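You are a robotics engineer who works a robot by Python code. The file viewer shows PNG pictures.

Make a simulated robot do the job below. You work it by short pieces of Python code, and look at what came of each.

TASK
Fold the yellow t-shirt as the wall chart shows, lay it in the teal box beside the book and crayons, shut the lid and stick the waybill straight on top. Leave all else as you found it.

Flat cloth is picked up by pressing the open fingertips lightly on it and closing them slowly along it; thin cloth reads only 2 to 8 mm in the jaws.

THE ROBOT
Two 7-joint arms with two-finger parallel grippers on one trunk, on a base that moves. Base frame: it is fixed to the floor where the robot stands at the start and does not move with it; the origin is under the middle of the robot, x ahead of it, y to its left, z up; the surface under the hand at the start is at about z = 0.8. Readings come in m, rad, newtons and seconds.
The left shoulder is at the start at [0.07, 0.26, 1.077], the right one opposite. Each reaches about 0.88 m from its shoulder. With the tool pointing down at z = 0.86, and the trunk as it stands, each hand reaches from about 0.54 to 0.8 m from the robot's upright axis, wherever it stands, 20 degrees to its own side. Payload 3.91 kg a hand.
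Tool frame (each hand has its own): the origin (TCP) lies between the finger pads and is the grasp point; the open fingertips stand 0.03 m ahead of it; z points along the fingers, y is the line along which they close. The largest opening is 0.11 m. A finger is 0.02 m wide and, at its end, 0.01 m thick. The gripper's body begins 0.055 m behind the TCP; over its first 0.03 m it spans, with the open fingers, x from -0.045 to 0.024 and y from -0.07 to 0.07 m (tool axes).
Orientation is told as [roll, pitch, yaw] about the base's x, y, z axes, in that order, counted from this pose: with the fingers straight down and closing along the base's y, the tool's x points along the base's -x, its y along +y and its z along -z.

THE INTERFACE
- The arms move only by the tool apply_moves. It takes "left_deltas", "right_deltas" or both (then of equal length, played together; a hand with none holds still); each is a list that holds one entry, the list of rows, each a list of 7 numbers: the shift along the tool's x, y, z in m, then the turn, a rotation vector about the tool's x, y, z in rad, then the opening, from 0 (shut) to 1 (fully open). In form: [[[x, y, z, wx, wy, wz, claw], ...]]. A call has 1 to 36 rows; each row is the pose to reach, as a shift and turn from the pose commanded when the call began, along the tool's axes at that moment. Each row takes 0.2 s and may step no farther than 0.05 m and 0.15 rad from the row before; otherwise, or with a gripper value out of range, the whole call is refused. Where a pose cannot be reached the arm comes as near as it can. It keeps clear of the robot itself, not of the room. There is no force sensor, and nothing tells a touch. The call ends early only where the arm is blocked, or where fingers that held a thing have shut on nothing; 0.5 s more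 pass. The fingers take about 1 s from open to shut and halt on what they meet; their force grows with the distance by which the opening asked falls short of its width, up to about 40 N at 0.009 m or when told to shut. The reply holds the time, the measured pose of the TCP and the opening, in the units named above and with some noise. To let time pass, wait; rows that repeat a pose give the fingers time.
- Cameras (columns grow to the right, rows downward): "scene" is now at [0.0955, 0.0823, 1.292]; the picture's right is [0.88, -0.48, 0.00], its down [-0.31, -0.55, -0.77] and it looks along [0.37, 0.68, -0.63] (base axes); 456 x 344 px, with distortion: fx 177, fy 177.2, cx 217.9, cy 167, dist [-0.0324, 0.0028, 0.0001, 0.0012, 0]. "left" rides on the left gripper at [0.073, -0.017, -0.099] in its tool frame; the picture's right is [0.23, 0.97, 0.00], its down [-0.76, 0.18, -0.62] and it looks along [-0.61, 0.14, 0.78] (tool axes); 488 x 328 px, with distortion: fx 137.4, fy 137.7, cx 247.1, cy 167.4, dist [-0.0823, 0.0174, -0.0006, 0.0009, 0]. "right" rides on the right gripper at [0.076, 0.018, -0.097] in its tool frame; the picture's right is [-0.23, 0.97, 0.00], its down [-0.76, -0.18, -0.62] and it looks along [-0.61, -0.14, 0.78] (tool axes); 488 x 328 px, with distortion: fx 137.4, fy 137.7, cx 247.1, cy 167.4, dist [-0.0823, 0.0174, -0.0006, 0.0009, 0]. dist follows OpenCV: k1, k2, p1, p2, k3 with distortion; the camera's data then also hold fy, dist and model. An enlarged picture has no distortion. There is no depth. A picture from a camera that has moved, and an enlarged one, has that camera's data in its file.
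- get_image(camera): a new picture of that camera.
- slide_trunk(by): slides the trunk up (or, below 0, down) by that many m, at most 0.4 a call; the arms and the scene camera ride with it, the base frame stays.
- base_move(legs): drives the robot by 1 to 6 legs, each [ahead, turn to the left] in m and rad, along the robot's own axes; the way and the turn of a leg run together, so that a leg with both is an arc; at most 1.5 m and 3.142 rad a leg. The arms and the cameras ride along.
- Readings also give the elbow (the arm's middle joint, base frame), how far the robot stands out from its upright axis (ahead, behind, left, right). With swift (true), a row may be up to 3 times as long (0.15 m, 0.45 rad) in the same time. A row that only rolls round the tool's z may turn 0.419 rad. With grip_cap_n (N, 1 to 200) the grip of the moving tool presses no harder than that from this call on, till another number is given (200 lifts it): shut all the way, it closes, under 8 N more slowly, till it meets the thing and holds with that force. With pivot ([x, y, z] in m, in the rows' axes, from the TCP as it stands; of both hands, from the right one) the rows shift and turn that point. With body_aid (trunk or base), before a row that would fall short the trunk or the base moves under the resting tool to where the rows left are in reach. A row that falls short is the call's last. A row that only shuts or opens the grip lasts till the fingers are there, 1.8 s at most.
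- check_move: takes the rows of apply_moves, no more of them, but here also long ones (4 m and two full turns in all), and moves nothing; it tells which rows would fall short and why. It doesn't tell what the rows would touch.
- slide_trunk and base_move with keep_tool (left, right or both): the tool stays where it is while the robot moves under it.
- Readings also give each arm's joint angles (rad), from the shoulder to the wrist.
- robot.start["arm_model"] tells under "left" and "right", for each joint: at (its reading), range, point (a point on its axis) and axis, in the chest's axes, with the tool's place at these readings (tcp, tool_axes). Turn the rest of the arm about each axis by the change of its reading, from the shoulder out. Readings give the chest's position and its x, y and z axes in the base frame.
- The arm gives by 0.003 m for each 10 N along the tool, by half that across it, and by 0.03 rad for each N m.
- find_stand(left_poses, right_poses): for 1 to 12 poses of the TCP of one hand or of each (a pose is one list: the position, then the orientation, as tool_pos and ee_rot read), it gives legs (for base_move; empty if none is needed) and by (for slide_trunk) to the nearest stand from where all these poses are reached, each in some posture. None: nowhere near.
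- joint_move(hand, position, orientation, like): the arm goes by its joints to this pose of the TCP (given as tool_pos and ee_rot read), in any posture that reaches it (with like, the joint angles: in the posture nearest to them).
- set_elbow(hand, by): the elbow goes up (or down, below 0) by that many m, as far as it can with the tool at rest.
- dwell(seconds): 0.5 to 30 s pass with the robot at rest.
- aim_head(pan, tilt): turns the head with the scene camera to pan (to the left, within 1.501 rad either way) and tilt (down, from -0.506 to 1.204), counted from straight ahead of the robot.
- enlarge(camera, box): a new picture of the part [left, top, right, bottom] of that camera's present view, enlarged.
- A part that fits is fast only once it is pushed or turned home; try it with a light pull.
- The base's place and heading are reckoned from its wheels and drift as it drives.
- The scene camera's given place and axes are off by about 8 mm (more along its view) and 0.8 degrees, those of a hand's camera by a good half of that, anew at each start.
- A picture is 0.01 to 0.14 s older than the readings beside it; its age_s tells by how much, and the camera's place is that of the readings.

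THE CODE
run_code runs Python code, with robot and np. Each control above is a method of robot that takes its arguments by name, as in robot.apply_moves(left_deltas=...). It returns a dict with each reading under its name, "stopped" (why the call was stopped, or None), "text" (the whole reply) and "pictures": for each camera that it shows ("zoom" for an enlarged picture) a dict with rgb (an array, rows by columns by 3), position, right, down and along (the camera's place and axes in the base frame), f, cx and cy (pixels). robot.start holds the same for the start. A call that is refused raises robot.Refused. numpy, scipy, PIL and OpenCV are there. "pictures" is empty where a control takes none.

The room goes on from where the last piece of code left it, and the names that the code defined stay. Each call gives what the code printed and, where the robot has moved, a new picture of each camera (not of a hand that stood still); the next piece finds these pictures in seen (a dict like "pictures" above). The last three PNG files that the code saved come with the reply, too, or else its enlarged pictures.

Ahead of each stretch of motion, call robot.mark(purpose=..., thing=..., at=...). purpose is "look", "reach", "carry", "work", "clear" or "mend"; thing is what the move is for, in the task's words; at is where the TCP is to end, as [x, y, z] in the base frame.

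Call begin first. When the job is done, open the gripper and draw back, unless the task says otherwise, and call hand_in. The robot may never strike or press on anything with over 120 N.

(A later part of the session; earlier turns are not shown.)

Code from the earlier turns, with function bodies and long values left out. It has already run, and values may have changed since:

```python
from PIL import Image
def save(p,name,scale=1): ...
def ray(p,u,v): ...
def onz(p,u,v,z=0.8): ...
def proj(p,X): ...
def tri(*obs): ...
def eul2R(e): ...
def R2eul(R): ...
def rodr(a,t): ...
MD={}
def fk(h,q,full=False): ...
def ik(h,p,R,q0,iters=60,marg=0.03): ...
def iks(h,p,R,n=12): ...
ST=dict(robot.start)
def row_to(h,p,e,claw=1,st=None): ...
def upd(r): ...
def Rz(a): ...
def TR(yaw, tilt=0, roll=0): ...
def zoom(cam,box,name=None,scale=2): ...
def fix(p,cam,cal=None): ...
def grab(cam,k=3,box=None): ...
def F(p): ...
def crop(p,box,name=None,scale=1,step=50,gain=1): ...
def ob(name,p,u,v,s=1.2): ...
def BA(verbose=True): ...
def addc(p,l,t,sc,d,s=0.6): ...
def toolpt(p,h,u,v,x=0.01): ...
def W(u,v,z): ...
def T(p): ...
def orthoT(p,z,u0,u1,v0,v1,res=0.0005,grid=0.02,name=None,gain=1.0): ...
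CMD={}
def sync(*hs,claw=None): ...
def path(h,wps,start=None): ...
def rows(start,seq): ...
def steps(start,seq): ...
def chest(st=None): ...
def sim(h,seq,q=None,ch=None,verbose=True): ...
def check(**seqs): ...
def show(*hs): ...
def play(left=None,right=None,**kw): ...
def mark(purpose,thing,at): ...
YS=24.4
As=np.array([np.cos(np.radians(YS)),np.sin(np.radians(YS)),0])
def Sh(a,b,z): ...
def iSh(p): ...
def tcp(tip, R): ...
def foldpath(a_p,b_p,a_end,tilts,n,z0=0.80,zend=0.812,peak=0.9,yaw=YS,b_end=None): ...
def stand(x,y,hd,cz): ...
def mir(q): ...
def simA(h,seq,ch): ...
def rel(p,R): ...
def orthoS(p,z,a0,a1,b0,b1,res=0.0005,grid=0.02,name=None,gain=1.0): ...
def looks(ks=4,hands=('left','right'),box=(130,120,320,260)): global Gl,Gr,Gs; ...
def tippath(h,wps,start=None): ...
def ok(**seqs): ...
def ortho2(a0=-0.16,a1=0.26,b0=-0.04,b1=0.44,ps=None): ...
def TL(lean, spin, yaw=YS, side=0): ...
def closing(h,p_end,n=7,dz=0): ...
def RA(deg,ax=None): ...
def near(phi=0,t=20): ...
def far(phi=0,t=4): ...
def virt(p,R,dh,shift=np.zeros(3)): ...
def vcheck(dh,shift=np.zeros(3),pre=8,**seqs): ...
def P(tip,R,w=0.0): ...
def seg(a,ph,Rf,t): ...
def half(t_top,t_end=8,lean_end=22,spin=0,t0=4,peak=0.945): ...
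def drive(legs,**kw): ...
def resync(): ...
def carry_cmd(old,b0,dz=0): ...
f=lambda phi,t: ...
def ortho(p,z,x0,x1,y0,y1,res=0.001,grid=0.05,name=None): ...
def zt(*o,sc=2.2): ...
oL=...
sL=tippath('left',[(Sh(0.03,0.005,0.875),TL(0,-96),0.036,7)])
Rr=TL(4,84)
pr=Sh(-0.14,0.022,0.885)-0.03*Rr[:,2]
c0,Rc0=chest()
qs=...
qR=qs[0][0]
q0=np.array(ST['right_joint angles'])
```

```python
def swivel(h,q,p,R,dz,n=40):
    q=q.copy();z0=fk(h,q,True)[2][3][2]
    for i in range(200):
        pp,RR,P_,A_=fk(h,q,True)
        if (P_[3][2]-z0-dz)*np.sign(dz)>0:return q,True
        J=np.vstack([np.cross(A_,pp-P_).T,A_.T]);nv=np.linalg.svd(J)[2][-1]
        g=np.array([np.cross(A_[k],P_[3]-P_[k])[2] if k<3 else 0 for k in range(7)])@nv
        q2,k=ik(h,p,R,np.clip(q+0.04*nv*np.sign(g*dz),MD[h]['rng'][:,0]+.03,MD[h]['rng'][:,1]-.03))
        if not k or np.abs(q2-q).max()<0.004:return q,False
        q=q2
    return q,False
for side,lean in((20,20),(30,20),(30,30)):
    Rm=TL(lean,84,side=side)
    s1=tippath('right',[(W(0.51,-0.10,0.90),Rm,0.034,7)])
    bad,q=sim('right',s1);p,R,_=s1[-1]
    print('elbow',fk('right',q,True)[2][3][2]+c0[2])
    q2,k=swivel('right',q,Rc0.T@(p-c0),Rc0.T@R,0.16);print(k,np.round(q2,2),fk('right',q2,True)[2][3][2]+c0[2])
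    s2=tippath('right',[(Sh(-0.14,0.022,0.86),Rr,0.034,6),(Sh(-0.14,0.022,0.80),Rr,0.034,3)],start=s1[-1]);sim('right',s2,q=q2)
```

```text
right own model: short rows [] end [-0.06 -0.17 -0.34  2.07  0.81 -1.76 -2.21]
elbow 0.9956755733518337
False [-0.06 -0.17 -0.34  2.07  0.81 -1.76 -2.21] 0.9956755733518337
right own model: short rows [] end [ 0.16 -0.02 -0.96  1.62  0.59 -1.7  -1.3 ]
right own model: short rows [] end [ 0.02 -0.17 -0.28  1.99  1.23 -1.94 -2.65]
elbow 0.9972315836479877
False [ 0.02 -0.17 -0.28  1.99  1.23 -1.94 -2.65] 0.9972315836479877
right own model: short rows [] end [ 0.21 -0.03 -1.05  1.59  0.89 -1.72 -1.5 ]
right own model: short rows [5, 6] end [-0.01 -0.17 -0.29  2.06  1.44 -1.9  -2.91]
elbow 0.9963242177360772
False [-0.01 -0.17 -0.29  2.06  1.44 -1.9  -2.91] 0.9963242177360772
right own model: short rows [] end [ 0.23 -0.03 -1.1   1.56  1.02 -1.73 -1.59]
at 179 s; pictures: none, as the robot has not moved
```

```python
def swivel(h,q,p,R,sign=1,n=150):
    q=q.copy();prev=None;tr=[]
    for i in range(n):
        pp,RR,P_,A_=fk(h,q,True);tr.append((q.copy(),P_[3].copy()))
        J=np.vstack([np.cross(A_,pp-P_).T,A_.T]);nv=np.linalg.svd(J)[2][-1]
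        if prev is None:
            w=P_[5]-P_[1];out=np.cross(w,P_[3]-P_[1])*(1 if h=='left' else -1)
            g=np.array([np.cross(A_[k],P_[3]-P_[k])@out if k<3 else 0 for k in range(7)])@nv;nv=nv*np.sign(g)*sign
        elif nv@prev<0:nv=-nv
        prev=nv
        q2,k=ik(h,p,R,np.clip(q+0.05*nv,MD[h]['rng'][:,0]+.03,MD[h]['rng'][:,1]-.03))
        if not k or np.abs(q2-q).max()<0.004:break
        q=q2
    return tr
for side,lean in((0,28),(15,25),(30,20)):
    Rm=TL(lean,84,side=side)
    s1=tippath('right',[(W(0.51,-0.10,0.90),Rm,0.034,7)])
    bad,q=sim('right',s1);p,R,_=s1[-1]
    tr=swivel('right',q,Rc0.T@(p-c0),Rc0.T@R)
    for qq,e in tr[::max(1,len(tr)//6)]+tr[-1:]: print('   ',np.round(qq,2),np.round(T(Rc0@e+c0),2))
```

```text
right own model: short rows [] end [ 0.05  0.18 -0.6   2.12 -0.62 -1.61 -0.42]
    [ 0.05  0.18 -0.6   2.12 -0.62 -1.61 -0.42] [ 0.19 -0.3   0.99]
    [ 0.12  0.28 -0.79  2.12 -0.27 -1.6  -0.56] [ 0.21 -0.33  1.  ]
    [ 0.21  0.35 -1.    2.12  0.09 -1.6  -0.7 ] [ 0.24 -0.36  1.02]
    [ 0.32  0.4  -1.22  2.12  0.44 -1.61 -0.84] [ 0.27 -0.38  1.03]
    [ 0.45  0.41 -1.44  2.11  0.78 -1.62 -0.97] [ 0.3  -0.38  1.05]
    [ 0.59  0.39 -1.67  2.1   1.11 -1.64 -1.09] [ 0.34 -0.38  1.07]
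    [ 0.74  0.34 -1.9   2.08  1.44 -1.68 -1.19] [ 0.39 -0.37  1.09]
    [ 0.74  0.34 -1.9   2.08  1.44 -1.68 -1.19] [ 0.39 -0.37  1.09]
right own model: short rows [] end [-0.14 -0.17 -0.36  2.12  0.62 -1.6  -2.05]
    [-0.14 -0.17 -0.36  2.12  0.62 -1.6  -2.05] [ 0.14 -0.17  1.  ]
    [-0.12 -0.13 -0.42  2.12  0.74 -1.6  -2.1 ] [ 0.15 -0.18  0.99]
    [-0.09 -0.1  -0.48  2.11  0.87 -1.61 -2.15] [ 0.16 -0.19  0.99]
    [-0.06 -0.06 -0.53  2.11  0.99 -1.62 -2.2 ] [ 0.16 -0.2   0.99]
    [-0.03 -0.03 -0.59  2.1   1.11 -1.63 -2.24] [ 0.17 -0.22  0.99]
    [ 0.    0.01 -0.66  2.1   1.23 -1.64 -2.28] [ 0.18 -0.23  0.99]
    [ 0.04  0.04 -0.72  2.09  1.34 -1.65 -2.32] [ 0.2  -0.24  0.99]
    [ 0.08  0.07 -0.78  2.08  1.44 -1.66 -2.34] [ 0.21 -0.25  0.99]
    [ 0.08  0.07 -0.78  2.08  1.44 -1.66 -2.34] [ 0.21 -0.25  0.99]
right own model: short rows [] end [ 0.02 -0.17 -0.28  1.99  1.23 -1.94 -2.65]
    [ 0.02 -0.17 -0.28  1.99  1.23 -1.94 -2.65] [ 0.2  -0.17  1.  ]
    [ 0.03 -0.15 -0.3   1.99  1.27 -1.95 -2.66] [ 0.2  -0.18  1.  ]
    [ 0.04 -0.13 -0.33  1.99  1.31 -1.95 -2.67] [ 0.21 -0.19  1.  ]
    [ 0.05 -0.12 -0.35  1.98  1.35 -1.96 -2.68] [ 0.21 -0.19  1.  ]
    [ 0.05 -0.1  -0.37  1.98  1.39 -1.97 -2.69] [ 0.21 -0.2   0.99]
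    [ 0.06 -0.08 -0.4   1.98  1.43 -1.98 -2.7 ] [ 0.21 -0.21  0.99]
    [ 0.07 -0.08 -0.4   1.98  1.44 -1.98 -2.7 ] [ 0.21 -0.21  0.99]
    [ 0.07 -0.08 -0.4   1.98  1.44 -1.98 -2.7 ] [ 0.21 -0.21  0.99]
at 179 s; pictures: none, as the robot has not moved
```

```python
for side,lean in((0,38),(10,38),(0,45),(15,45)):
    Rm=TL(lean,84,side=side)
    s1=tippath('right',[(W(0.52,-0.11,0.885),Rm,0.034,7)])
    bad,q=sim('right',s1);p,R,_=s1[-1]
    tr=swivel('right',q,Rc0.T@(p-c0),Rc0.T@R)
    for qq,e in tr[::max(1,len(tr)//4)]+tr[-1:]: print('   ',np.round(qq,2),np.round(T(Rc0@e+c0),2))
    for zt_ in(1.1,1.2):
        qq=min(tr,key=lambda t:abs(t[1][2]+c0[2]-zt_))[0]
        s2=tippath('right',[(Sh(-0.14,0.022,0.86),Rr,0.034,8),(Sh(-0.14,0.022,0.80),Rr,0.034,3)],start=s1[-1]);sim('right',s2,q=qq)
```

```text
right own model: short rows [] end [ 0.76  0.51 -1.66  2.09 -0.41 -1.44  0.43]
    [ 0.76  0.51 -1.66  2.09 -0.41 -1.44  0.43] [ 0.37 -0.42  1.12]
    [ 0.79  0.52 -1.8   2.09  0.06 -1.44  0.09] [ 0.38 -0.43  1.12]
    [ 0.81  0.49 -1.94  2.09  0.52 -1.44 -0.26] [ 0.38 -0.42  1.12]
    [ 0.8   0.44 -2.04  2.07  0.98 -1.44 -0.62] [ 0.39 -0.4   1.11]
    [ 0.77  0.37 -2.08  2.04  1.43 -1.44 -1.02] [ 0.39 -0.38  1.1 ]
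    [ 0.76  0.37 -2.07  2.04  1.44 -1.44 -1.04] [ 0.38 -0.38  1.09]
right own model: short rows [] end [ 0.24 -0.04 -1.12  1.55  1.1  -1.74 -1.65]
right own model: short rows [] end [ 0.12 -0.03 -0.83  1.65  0.2  -1.69 -1.04]
right own model: short rows [] end [-0.17  0.17 -0.46  2.11 -0.15 -1.19 -1.06]
    [-0.17  0.17 -0.46  2.11 -0.15 -1.19 -1.06] [ 0.12 -0.29  0.99]
    [ 0.12  0.49 -0.91  2.11 -0.09 -1.18 -0.57] [ 0.2  -0.41  1.03]
    [ 0.52  0.63 -1.44  2.11 -0.01 -1.17 -0.16] [ 0.3  -0.46  1.09]
    [ 0.95  0.58 -1.99  2.11  0.06 -1.18  0.24] [ 0.4  -0.45  1.16]
    [ 1.3   0.34 -2.48  2.11  0.13 -1.18  0.69] [ 0.49 -0.39  1.25]
    [ 1.33  0.3  -2.54  2.11  0.14 -1.19  0.75] [ 0.5  -0.37  1.26]
right own model: short rows [] end [ 1.    0.01 -1.82  1.52 -1.26 -0.62  1.38]
right own model: short rows [] end [ 1.    0.01 -1.82  1.52 -1.26 -0.62  1.38]
right own model: short rows [] end [ 1.19  0.27 -2.36  2.08 -0.15 -1.5   0.87]
    [ 1.19  0.27 -2.36  2.08 -0.15 -1.5   0.87] [ 0.48 -0.36  1.21]
    [ 1.21  0.26 -2.41  2.08 -0.03 -1.5   0.8 ] [ 0.49 -0.35  1.21]
    [ 1.22  0.24 -2.46  2.08  0.09 -1.5   0.72] [ 0.49 -0.35  1.22]
    [ 1.23  0.23 -2.5   2.08  0.21 -1.5   0.65] [ 0.49 -0.35  1.22]
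    [ 1.23  0.22 -2.54  2.08  0.31 -1.5   0.59] [ 0.49 -0.34  1.22]
    [ 1.23  0.22 -2.54  2.08  0.31 -1.5   0.59] [ 0.49 -0.34  1.22]
right own model: short rows [] end [ 0.09 -0.06 -0.7   1.65 -0.17 -1.69 -0.8 ]
right own model: short rows [] end [ 0.09 -0.06 -0.7   1.65 -0.17 -1.69 -0.8 ]
right own model: short rows [] end [-0.31 -0.17  0.02  2.08 -0.64 -1.   -1.23]
    [-0.31 -0.17  0.02  2.08 -0.64 -1.   -1.23] [ 0.08 -0.17  1.  ]
    [-0.16  0.33 -0.54  2.09 -0.19 -0.95 -0.9 ] [ 0.11 -0.35  1.  ]
    [ 0.22  0.62 -1.18  2.09  0.21 -0.95 -0.62] [ 0.22 -0.45  1.05]
    [ 0.71  0.65 -1.88  2.08  0.55 -0.98 -0.38] [ 0.33 -0.47  1.12]
    [ 1.11  0.43 -2.54  2.07  0.9  -1.05 -0.11] [ 0.44 -0.42  1.19]
    [ 1.11  0.43 -2.54  2.07  0.9  -1.05 -0.11] [ 0.44 -0.42  1.19]
right own model: short rows [] end [ 1.    0.01 -1.82  1.52 -1.26 -0.62  1.38]
right own model: short rows [] end [ 1.06 -0.01 -1.91  1.53 -1.2  -0.57  1.42]
at 179 s; pictures: none, as the robot has not moved
```

```python
sL=tippath('left',[(Sh(0.03,0.005,0.875),TL(0,-96),0.036,8)])
s1=tippath('right',[(W(0.51,-0.115,0.885),TL(38,84,side=10),0.034,8)])
if ok(left=sL,right=s1) and play(left=sL,right=s1):
    print(ST['right_elbow'])
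    r=upd(robot.set_elbow(hand='right',by=float(1.19-ST['right_elbow'][2])));show('right');print(ST['right_elbow'])
    s2=tippath('right',[(Sh(-0.145,0.022,0.865),Rr,0.034,8)])
    sim('right',s2);print(ok(right=s2),steps(CMD['right'],s2))
```

```text
left uvz [ 0.6514 -0.0192  0.9045] err [-0.2  0.5 -0.5] rot [  0.1   0.1 -71.9] open 0.0339 q [1.388, -0.115, -2.084, 1.07, -1.054, 0.061, 1.346]
right uvz [ 0.4917 -0.1205  0.9076] err [-0.7  1.5 -0.7] rot [-37.6 -11.4 115.7] open 0.0345 q [-0.229, 0.133, -0.412, 2.131, -0.14, -1.183, -1.141]
t 180.7 chest [0.1008, 0.0596, 1.3677] base [0.1026, 0.0579, 0.222]
[0.178, -0.229, 0.994]
right uvz [ 0.4917 -0.1214  0.9079] err [-0.8  0.7 -0.4] rot [-37.7 -11.7 115.7] open 0.0345 q [1.068, 0.531, -2.211, 2.131, 0.227, -1.192, 0.269]
t 183.5 chest [0.1003, 0.058, 1.3671] base [0.1026, 0.0579, 0.222]
[0.545, -0.283, 1.188]
right own model: short rows [] end [ 1.11  0.01 -1.77  1.72 -1.43 -0.55  1.62]
True (np.float64(0.013054648547041458), 0.07722732760151746)
at 184 s; pictures: scene, right, left
```

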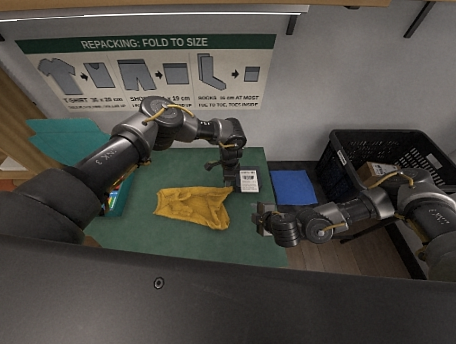

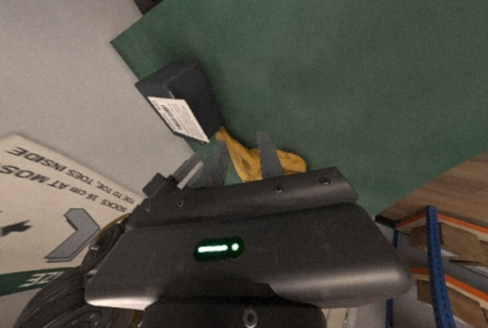

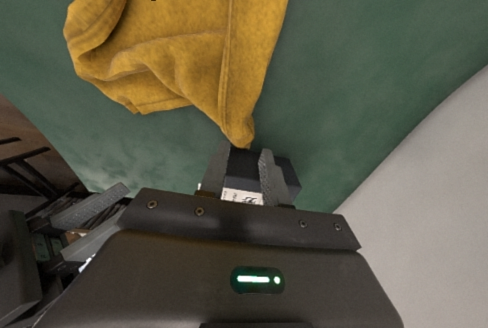

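```python
Zs0=zoom('scene',[178,172,248,238],'z1.png',2.2);Zs0['cam']='scene'
play(right=s2)
Gl=grab('left',3,(50,0,330,200));Gr=grab('right',3,(130,0,400,200))
save(Gr,'z2.png',1.2)
Image.fromarray(np.hstack([orthoS(p,0.806,-0.2,0.09,-0.06,0.18,res=0.0005,grid=0.01) for p in(Zs0,Gl,Gr)])).save('z3.png')
```

```text
right uvz [ 0.4742 -0.0198  0.8942] err [ 0.4  0.9 -0.7] rot [ -3.8  -0.3 108.3] open 0.0345 q [1.257, -0.044, -1.988, 1.744, -1.229, -0.443, 1.691]
t 185.8 chest [0.1013, 0.0591, 1.3683] base [0.1026, 0.0579, 0.222]
at 186 s; pictures: scene, right, z1.png, z2.png, z3.png
```

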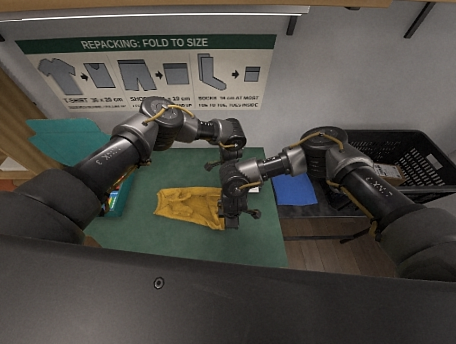

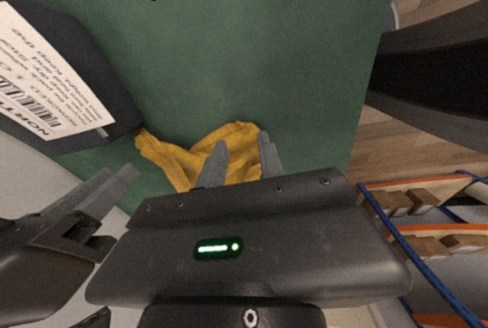

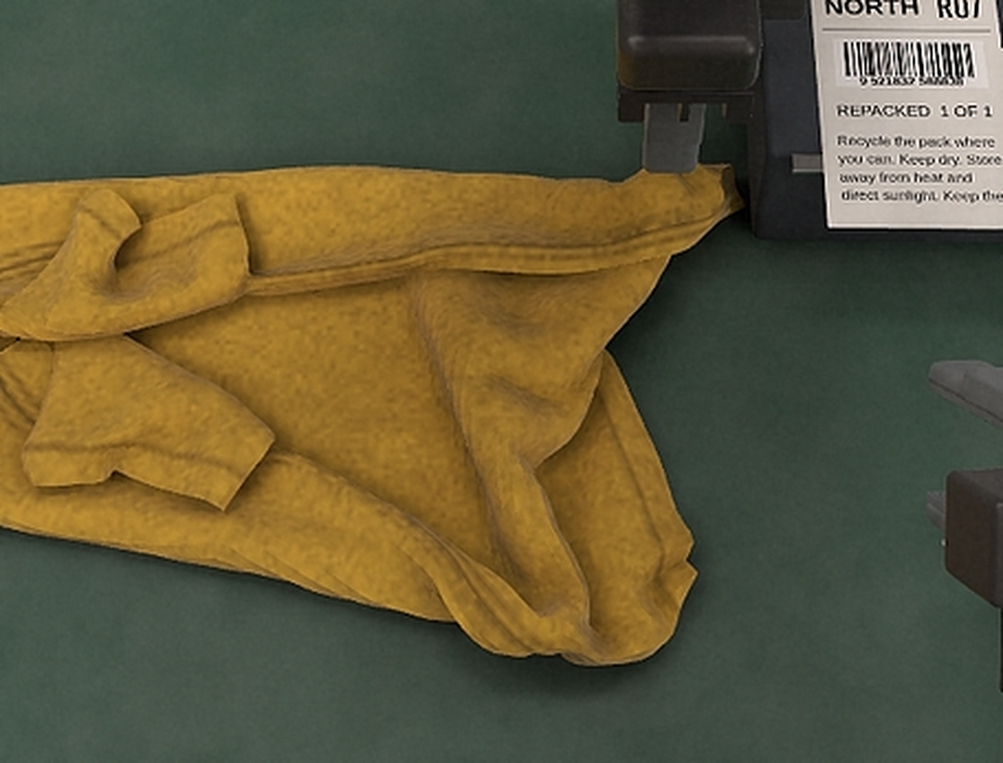

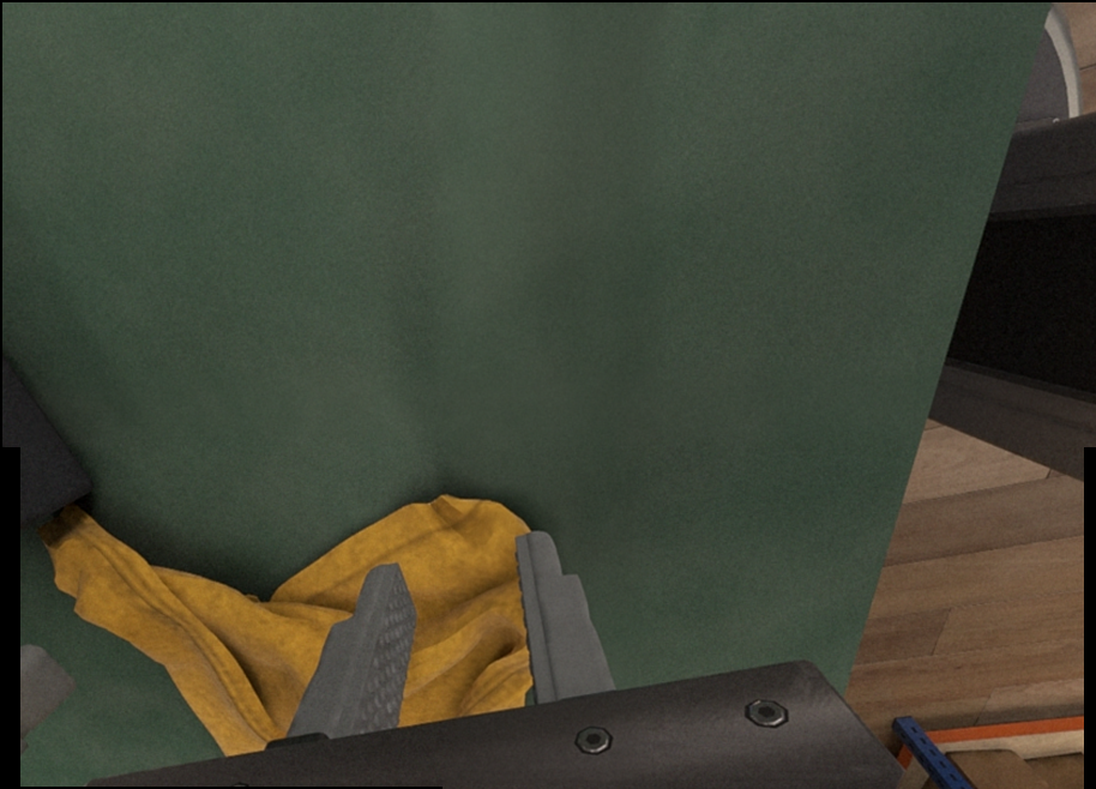

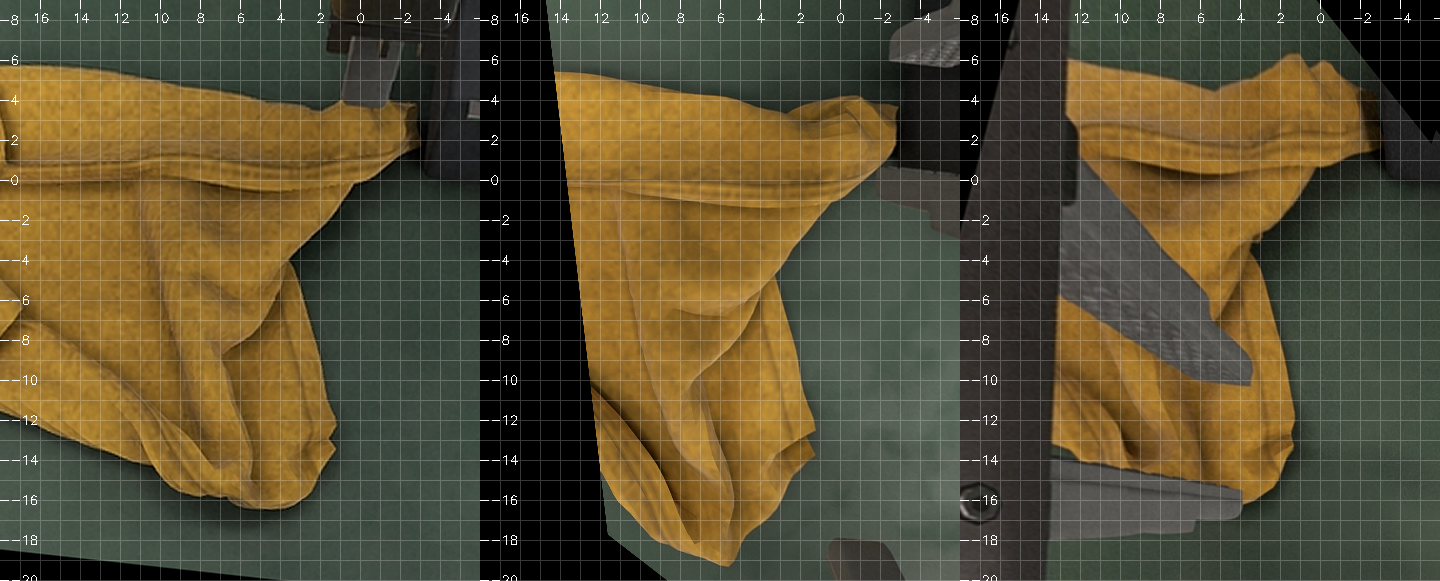

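```python
RLp=TL(0,-96);pLp=Sh(0.018,0.003,0.8025)-0.03*RLp[:,2]
Rr=TL(2,84);pRp=Sh(-0.135,0.027,0.8012)-0.03*Rr[:,2]
sL=path('left',[(pLp+[0,0,0.03],RLp,0.0,4),(pLp+[0,0,0.008],RLp,0.0,2),(pLp,RLp,0.0,2)])
sL=[(p,R,0.0) for p,R,c in sL]
sR=path('right',[(pRp+[0,0,0.03],Rr,0.034,4),(pRp+[0,0,0.008],Rr,0.034,2),(pRp,Rr,0.034,2)])
mark('mend','yellow t-shirt',pRp)
if ok(left=sL,right=sR) and play(left=sL,right=sR):
    b=grab('right',3,(150,60,350,210));save(b,'z1.png',1.3)
    play(right=closing('right',pRp+0.006*As,n=6))
    b=grab('right',3,(150,60,350,210));save(b,'z2.png',1.3)
```

```text
left uvz [ 0.6391 -0.0223  0.836 ] err [-0.8  0.6  3.5] rot [  0.2   0.2 -71.9] open 0.0 q [1.236, -0.182, -2.149, 0.864, -0.972, 0.052, 1.257]
right uvz [ 0.4836 -0.0136  0.8326] err [-0.6  1.   1.4] rot [ -2.1  -0.2 108.3] open 0.0343 q [1.145, -0.065, -2.035, 1.501, -1.101, -0.429, 1.47]
t 187.7 chest [0.0993, 0.0585, 1.3687] base [0.1026, 0.0579, 0.222]
right uvz [ 0.4892 -0.0123  0.8325] err [-1.   1.7  1.3] rot [ -1.7  -0.1 108.4] open 0.0026 q [1.148, -0.068, -2.028, 1.477, -1.101, -0.408, 1.45]
t 190.8 chest [0.0994, 0.0589, 1.3683] base [0.1026, 0.0579, 0.222]
at 191 s; pictures: scene, right, left, z1.png, z2.png
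```

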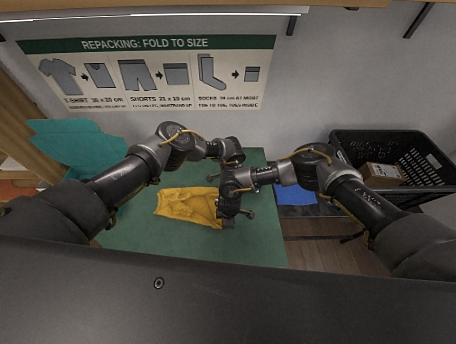

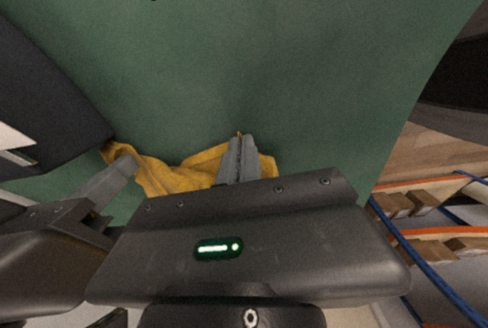

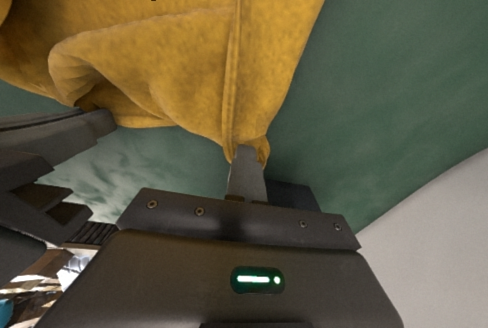

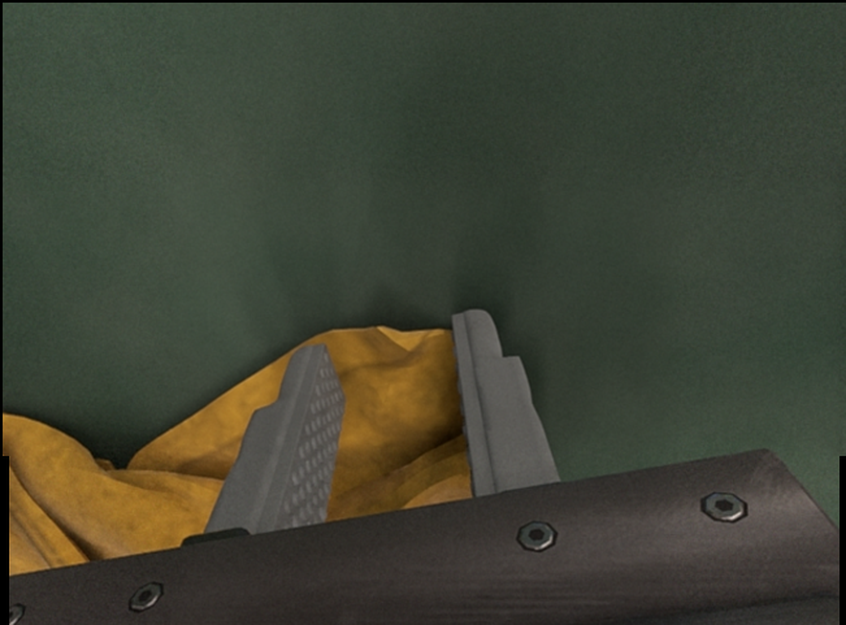

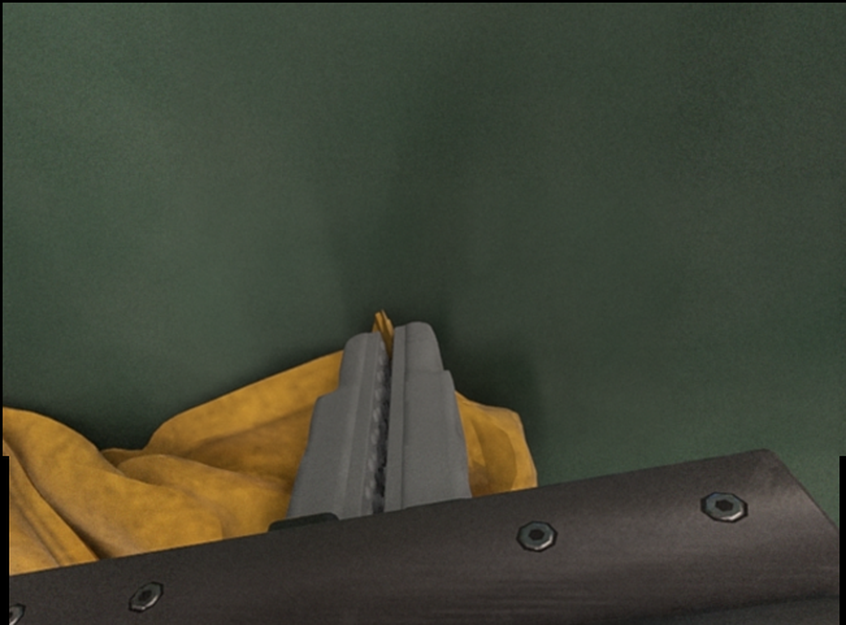

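```python
sR=tippath('right',[(Sh(-0.137,0.02,0.822),None,None,2),(Sh(-0.172,-0.002,0.825),TL(6,84),None,4)])
if ok(right=sR) and play(right=sR):
    Gl=grab('left',2,(0,0,400,200));Gr=grab('right',2,(60,0,400,200));Gs=grab('scene',4,(140,165,260,245))
    save(Gl,'z1.png',1.4);save(Gr,'z2.png',1.4)
    Image.fromarray(np.hstack([orthoS(p,0.806,-0.24,0.1,-0.08,0.38,res=0.0007,grid=0.02) for p in(Gs,Gl)])).save('z3.png')
```

```text
right uvz [ 0.4484 -0.0462  0.8547] err [ 0.1  1.2 -0.1] rot [ -6.   -0.7 108.4] open 0.0026 q [1.169, 0.016, -2.059, 1.782, -1.164, -0.597, 1.663]
t 192.4 chest [0.1003, 0.0591, 1.368] base [0.1026, 0.0579, 0.222]
at 193 s; pictures: scene, right, z1.png, z2.png, z3.png
```

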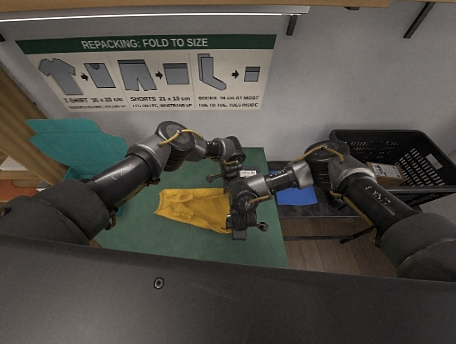

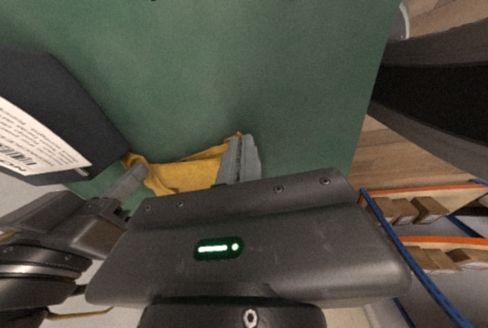

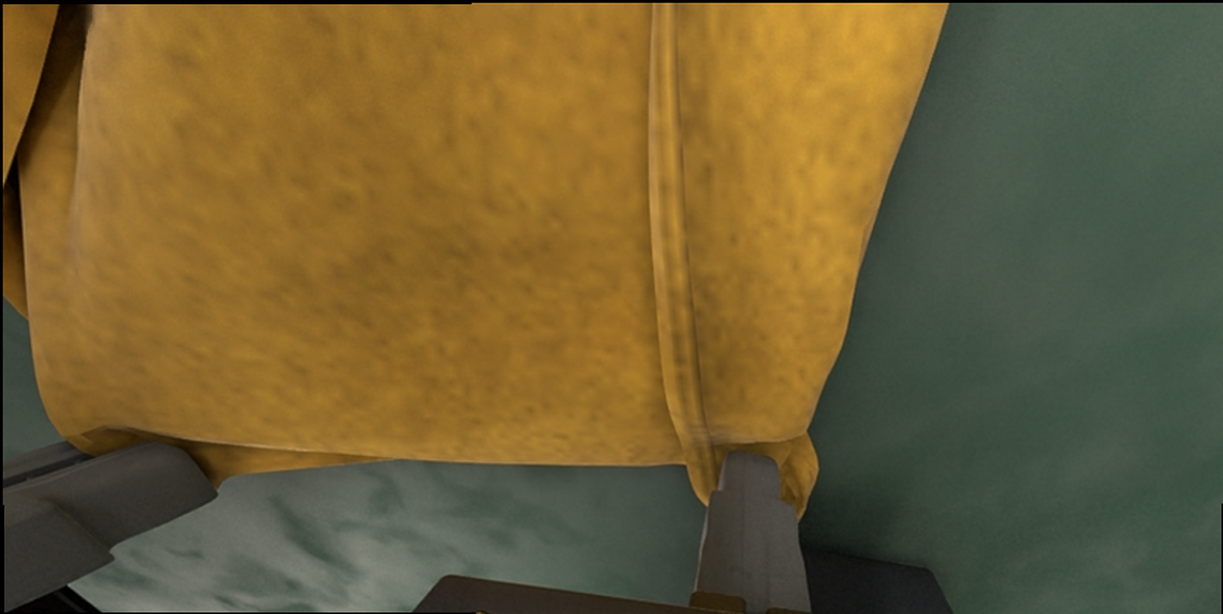

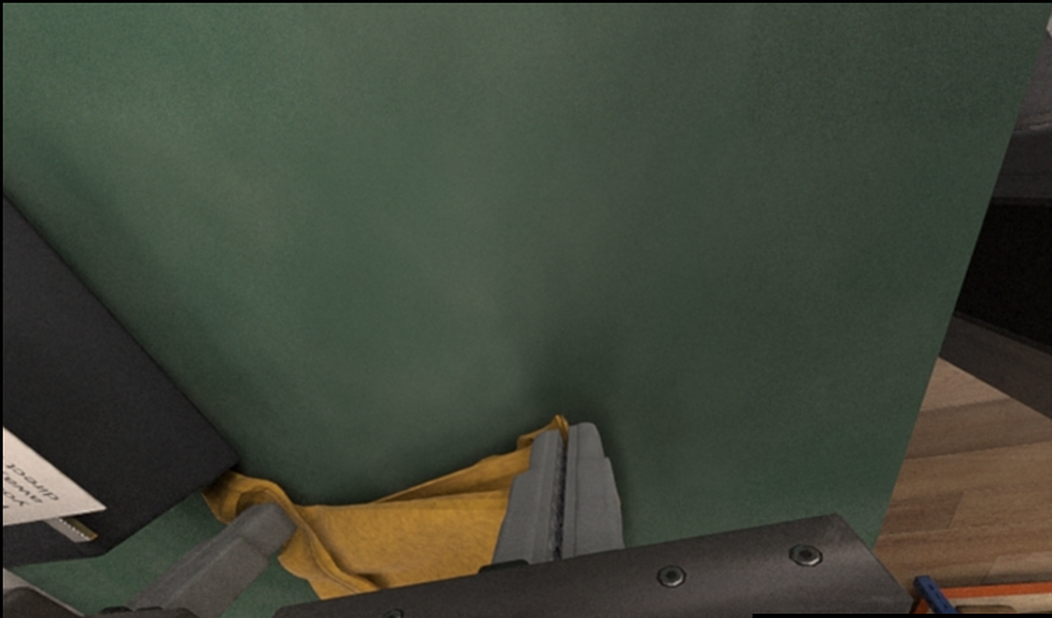

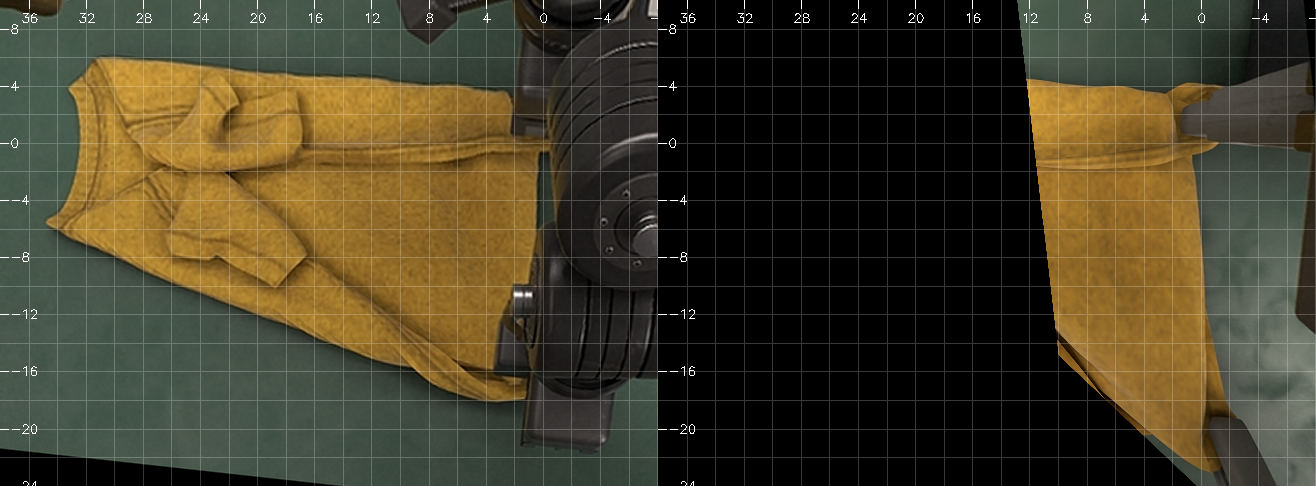

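```python
sL=tippath('left',[(Sh(0.018,0.008,0.85),None,0.0,3),(Sh(0.0,0.16,0.92),TL(12,-65),0.03,7),(Sh(-0.03,0.33,0.93),TL(20,-30,side=-10),0.03,7)])
sR=tippath('right',[(None,None,None,5),(Sh(-0.142,0.003,0.845),TL(0,84),None,3),(Sh(-0.112,0.007,0.85),TL(-10,84),None,3),(Sh(-0.082,0.01,0.838),TL(-22,84),None,3),(Sh(-0.062,0.011,0.824),TL(-30,84),None,3)])
sim('left',sL);sim('right',sR);print(steps(CMD['left'],sL))
if ok(left=sL,right=sR) and play(left=sL,right=sR):
    Gl=grab('left',2,(0,0,400,200));Gr=grab('right',2,(60,0,400,200));Gs=grab('scene',4,(140,165,260,245))
    save(Gl,'z1.png',1.4);save(Gr,'z2.png',1.4)
    Image.fromarray(np.hstack([orthoS(p,0.806,-0.2,0.1,-0.08,0.38,res=0.0007,grid=0.02) for p in(Gs,Gl)])).save('z3.png')
```

```text
left own model: short rows [] end [ 1.29  1.06 -1.95  2.23 -0.78 -0.74  2.11]
right own model: short rows [13, 14, 15, 16] end [ 1.14 -0.17 -1.81  0.73 -1.44  0.16  0.83]
(np.float64(0.029607006171231152), 0.11009933842768005)
right hand would fall short: row 16, 17 (row 16: joint 2, 3 at its end (1 is at the shoulder); short by 0.003 m and 0.017 rad; the last pose is in reach with the trunk moved by -0.35 m; with body_aid the robot looks for a place from which the rows are in reach)
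at 193 s; pictures: scene
```

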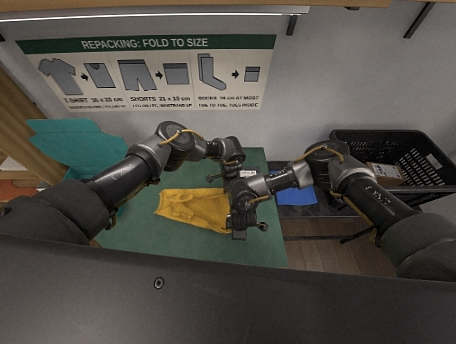

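```python
sR=tippath('right',[(None,None,None,5),(Sh(-0.142,0.003,0.845),TL(0,84),None,3),(Sh(-0.112,0.006,0.85),TL(-8,84),None,3),(Sh(-0.082,0.008,0.838),TL(-16,84,side=2),None,3),(Sh(-0.060,0.009,0.824),TL(-21,84,side=4),None,3)])
sim('right',sR)
if ok(left=sL,right=sR) and play(left=sL,right=sR):
    Gl=grab('left',2,(0,0,400,200));Gr=grab('right',2,(60,0,400,200));Gs=grab('scene',4,(140,165,260,245))
    save(Gl,'z1.png',1.4);save(Gr,'z2.png',1.4)
    Image.fromarray(np.hstack([orthoS(p,0.806,-0.2,0.1,-0.08,0.38,res=0.0007,grid=0.02) for p in(Gs,Gl)])).save('z3.png')
```

```text
right own model: short rows [15, 16] end [ 1.14 -0.17 -1.83  0.74 -1.34  0.14  0.85]
left uvz [0.5489 0.3029 0.9572] err [ 0.4  1.2 -0.6] rot [  1.9 -22.1  -8. ] open 0.0297 q [1.318, 1.054, -1.984, 2.232, -0.764, -0.735, 2.107]
right uvz [ 0.5729 -0.0243  0.8512] err [ 0.3  1.5 -0.7] rot [ 21.1  -1.4 107.3] open 0.0024 q [1.197, -0.267, -2.105, 0.67, -1.222, 0.403, 0.925]
t 197.3 chest [0.1016, 0.0591, 1.3674] base [0.1026, 0.0579, 0.222]
at 197 s; pictures: scene, right, left, z1.png, z2.png, z3.png
```

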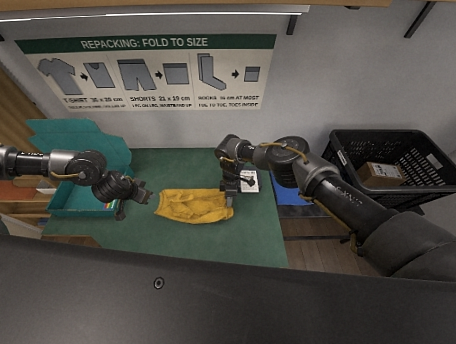

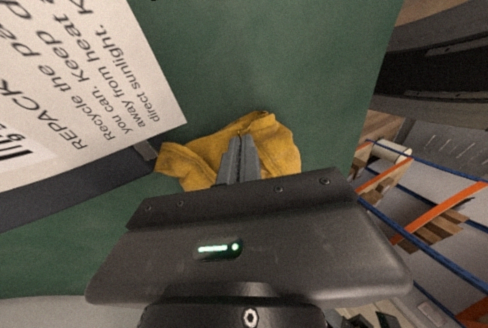

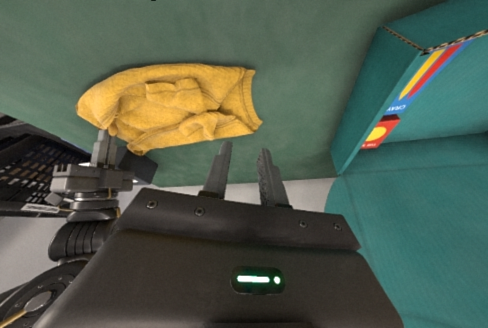

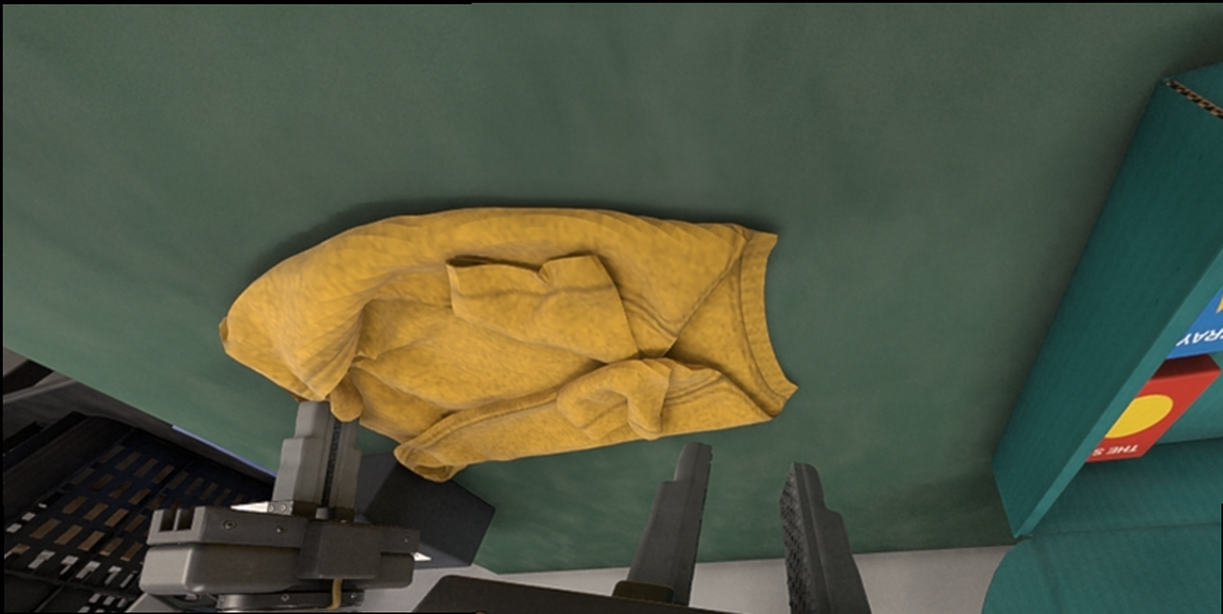

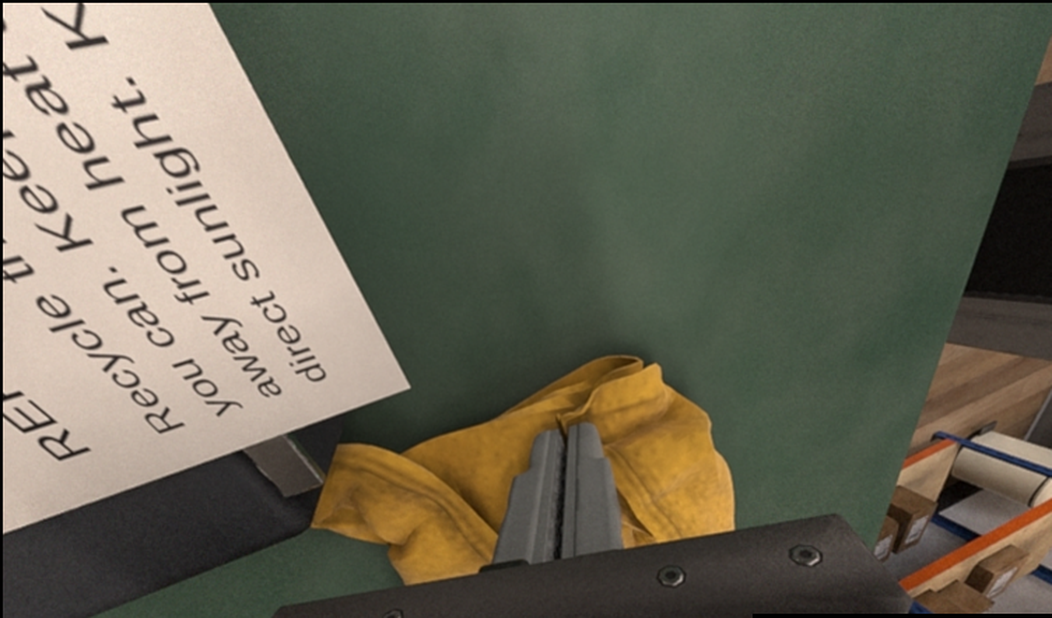

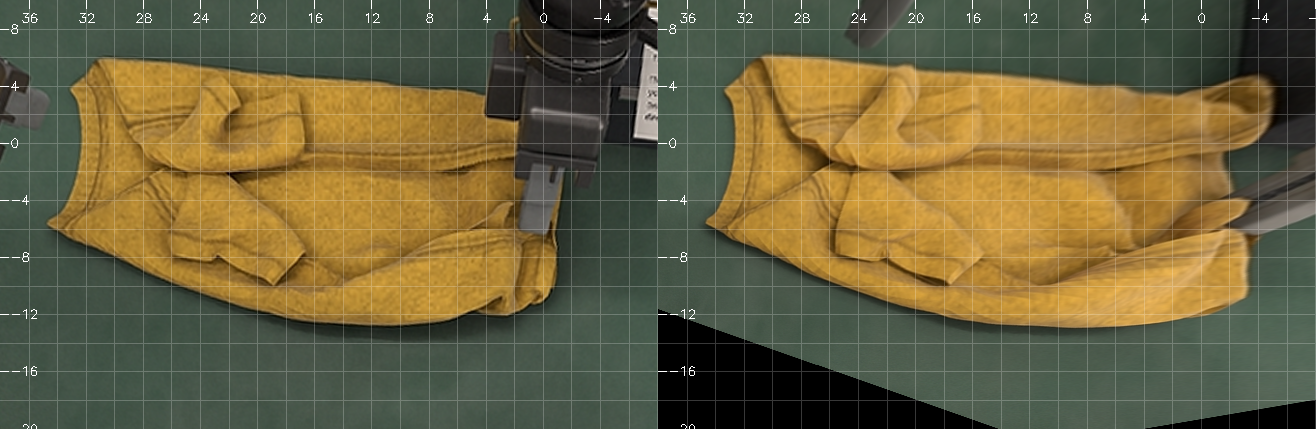

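```python
sR=tippath('right',[(Sh(-0.036,0.006,0.822),TL(-14,84,side=4),None,4)])
oR=tippath('right',[(Sh(-0.035,0.006,0.824),None,0.022,3),(Sh(-0.028,0.006,0.842),TL(-10,84,side=4),0.026,2),(Sh(-0.02,0.0,0.90),TL(2,100,side=4),0.03,4)],start=sR[-1])
if ok(right=sR+oR) and play(right=sR+oR):
    Gl=grab('left',2,(0,0,400,200));Gr=grab('right',2,(60,0,400,200));Gs=grab('scene',4,(140,165,260,245))
    save(Gl,'z1.png',1.4);save(Gr,'z2.png',1.4)
    Image.fromarray(np.hstack([orthoS(p,0.806,-0.2,0.1,-0.08,0.38,res=0.0007,grid=0.02) for p in(Gs,Gl)])).save('z3.png')
```

```text
right uvz [ 0.601  -0.0308  0.9292] err [-0.6  1.1 -0.7] rot [ -2.6  -3.5 124.4] open 0.0297 q [1.405, 0.0, -1.97, 1.414, -1.075, -0.112, 1.038]
t 201.3 chest [0.1011, 0.0594, 1.3669] base [0.1026, 0.0579, 0.222]
at 201 s; pictures: scene, right, z1.png, z2.png, z3.png
```

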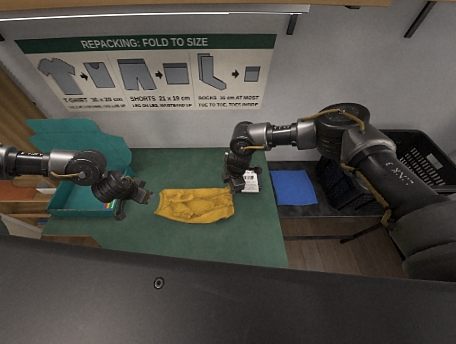

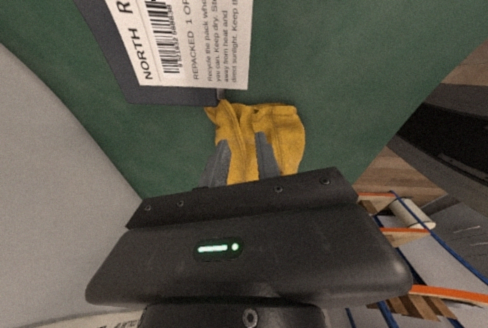

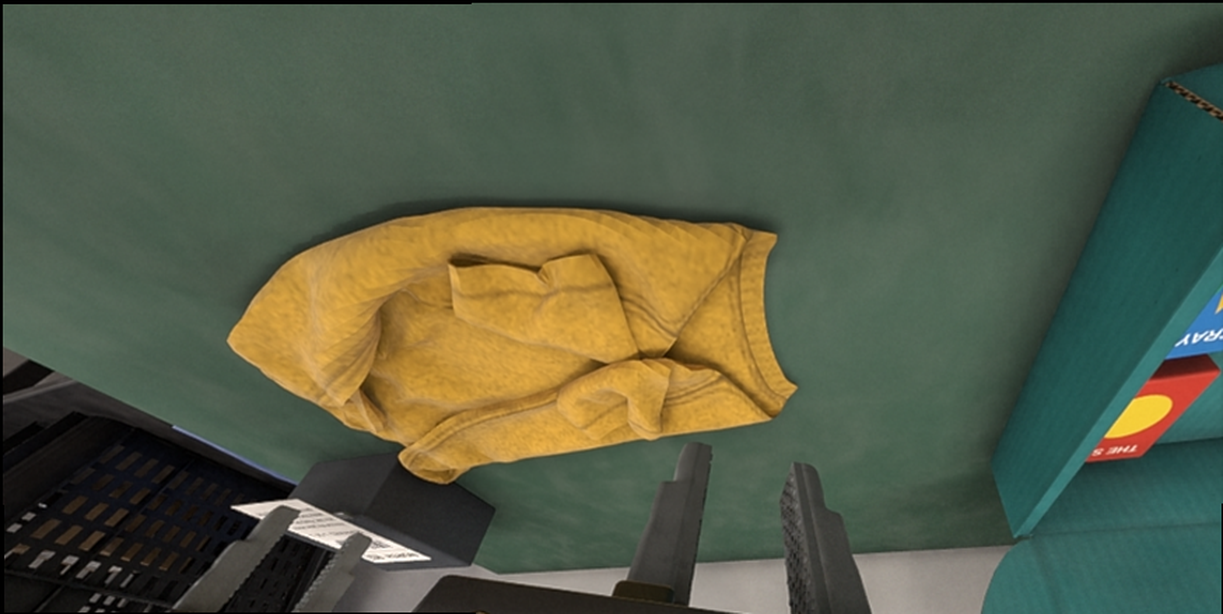

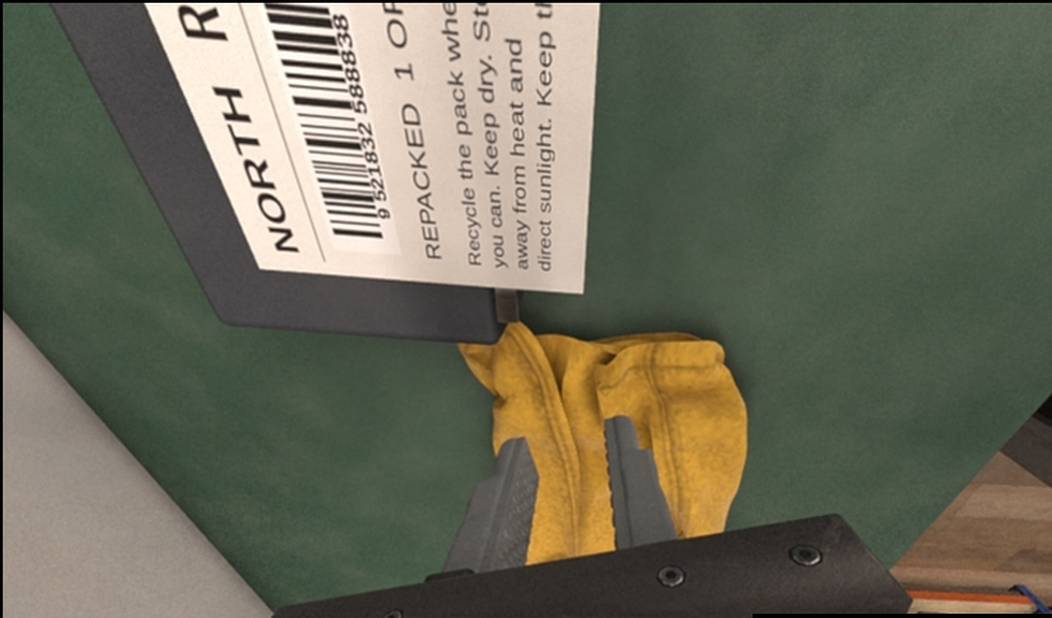

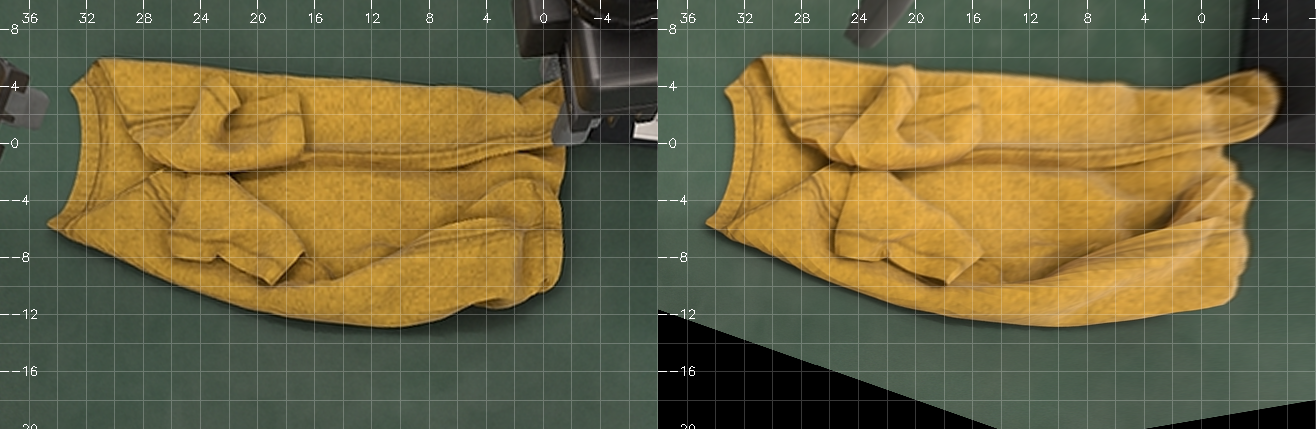

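```python
mark('reach','yellow t-shirt',Sh(-0.05,0.33,0.87))
r=drive([(0,38)],keep_tool='both');print(r['stopped']);sync();show()
YC=YS-10
def near(phi=0,t=18,yaw=YC): return RA(-phi,Rz(np.radians(yaw))[:,0])@TR(yaw,t)
def far(phi=0,t=0,yaw=YC): return RA(-phi,Rz(np.radians(yaw))[:,0])@TL(-t,180,yaw=yaw)
r=upd(robot.aim_head(pan=0.0,tilt=1.0))
for t1,t2 in((14,0),(18,0),(22,0),(26,0),(22,4)):
    sL=tippath('left',[(Sh(-0.055,0.335,0.87),near(0,t1+4),0.028,6),(Sh(-0.049,0.325,0.85),near(0,t1),0.028,8),(Sh(-0.049,0.325,0.803),near(0,t1),0.028,3)])
    sR=tippath('right',[(Sh(0.07,0.16,0.89),TL(5,150),0.028,7),(Sh(0.04,0.31,0.85),far(0,t2),0.028,7),(Sh(0.036,0.31,0.803),far(0,t2),0.028,3)])
    print(t1,t2,ok(left=sL,right=sR))
sim('left',sL);sim('right',sR)
```

```text
None
left uvz [0.5484 0.3034 0.9567] err [0. 0. 0.] rot [  2.2 -22.   -8.1] open 0.0297 q [1.372, 0.204, -1.876, 1.632, -0.871, -0.382, 1.866]
right uvz [ 0.6017 -0.0312  0.9289] err [0. 0. 0.] rot [ -2.5  -3.8 124.8] open 0.0297 q [1.367, 0.857, -2.025, 2.096, -1.011, -0.447, 1.415]
t 207.5 chest [0.1014, 0.0592, 1.3679] base [0.1014, 0.0588, 0.887]
14 0 True
18 0 True
22 0 True
26 0 True
22 4 True
left own model: short rows [] end [ 1.11  0.13 -1.94  1.41 -0.7  -0.59  2.02]
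right own model: short rows [16] end [ 1.22 -0.17 -2.2   0.6  -0.94  0.29  0.02]
at 209 s; pictures: scene
```

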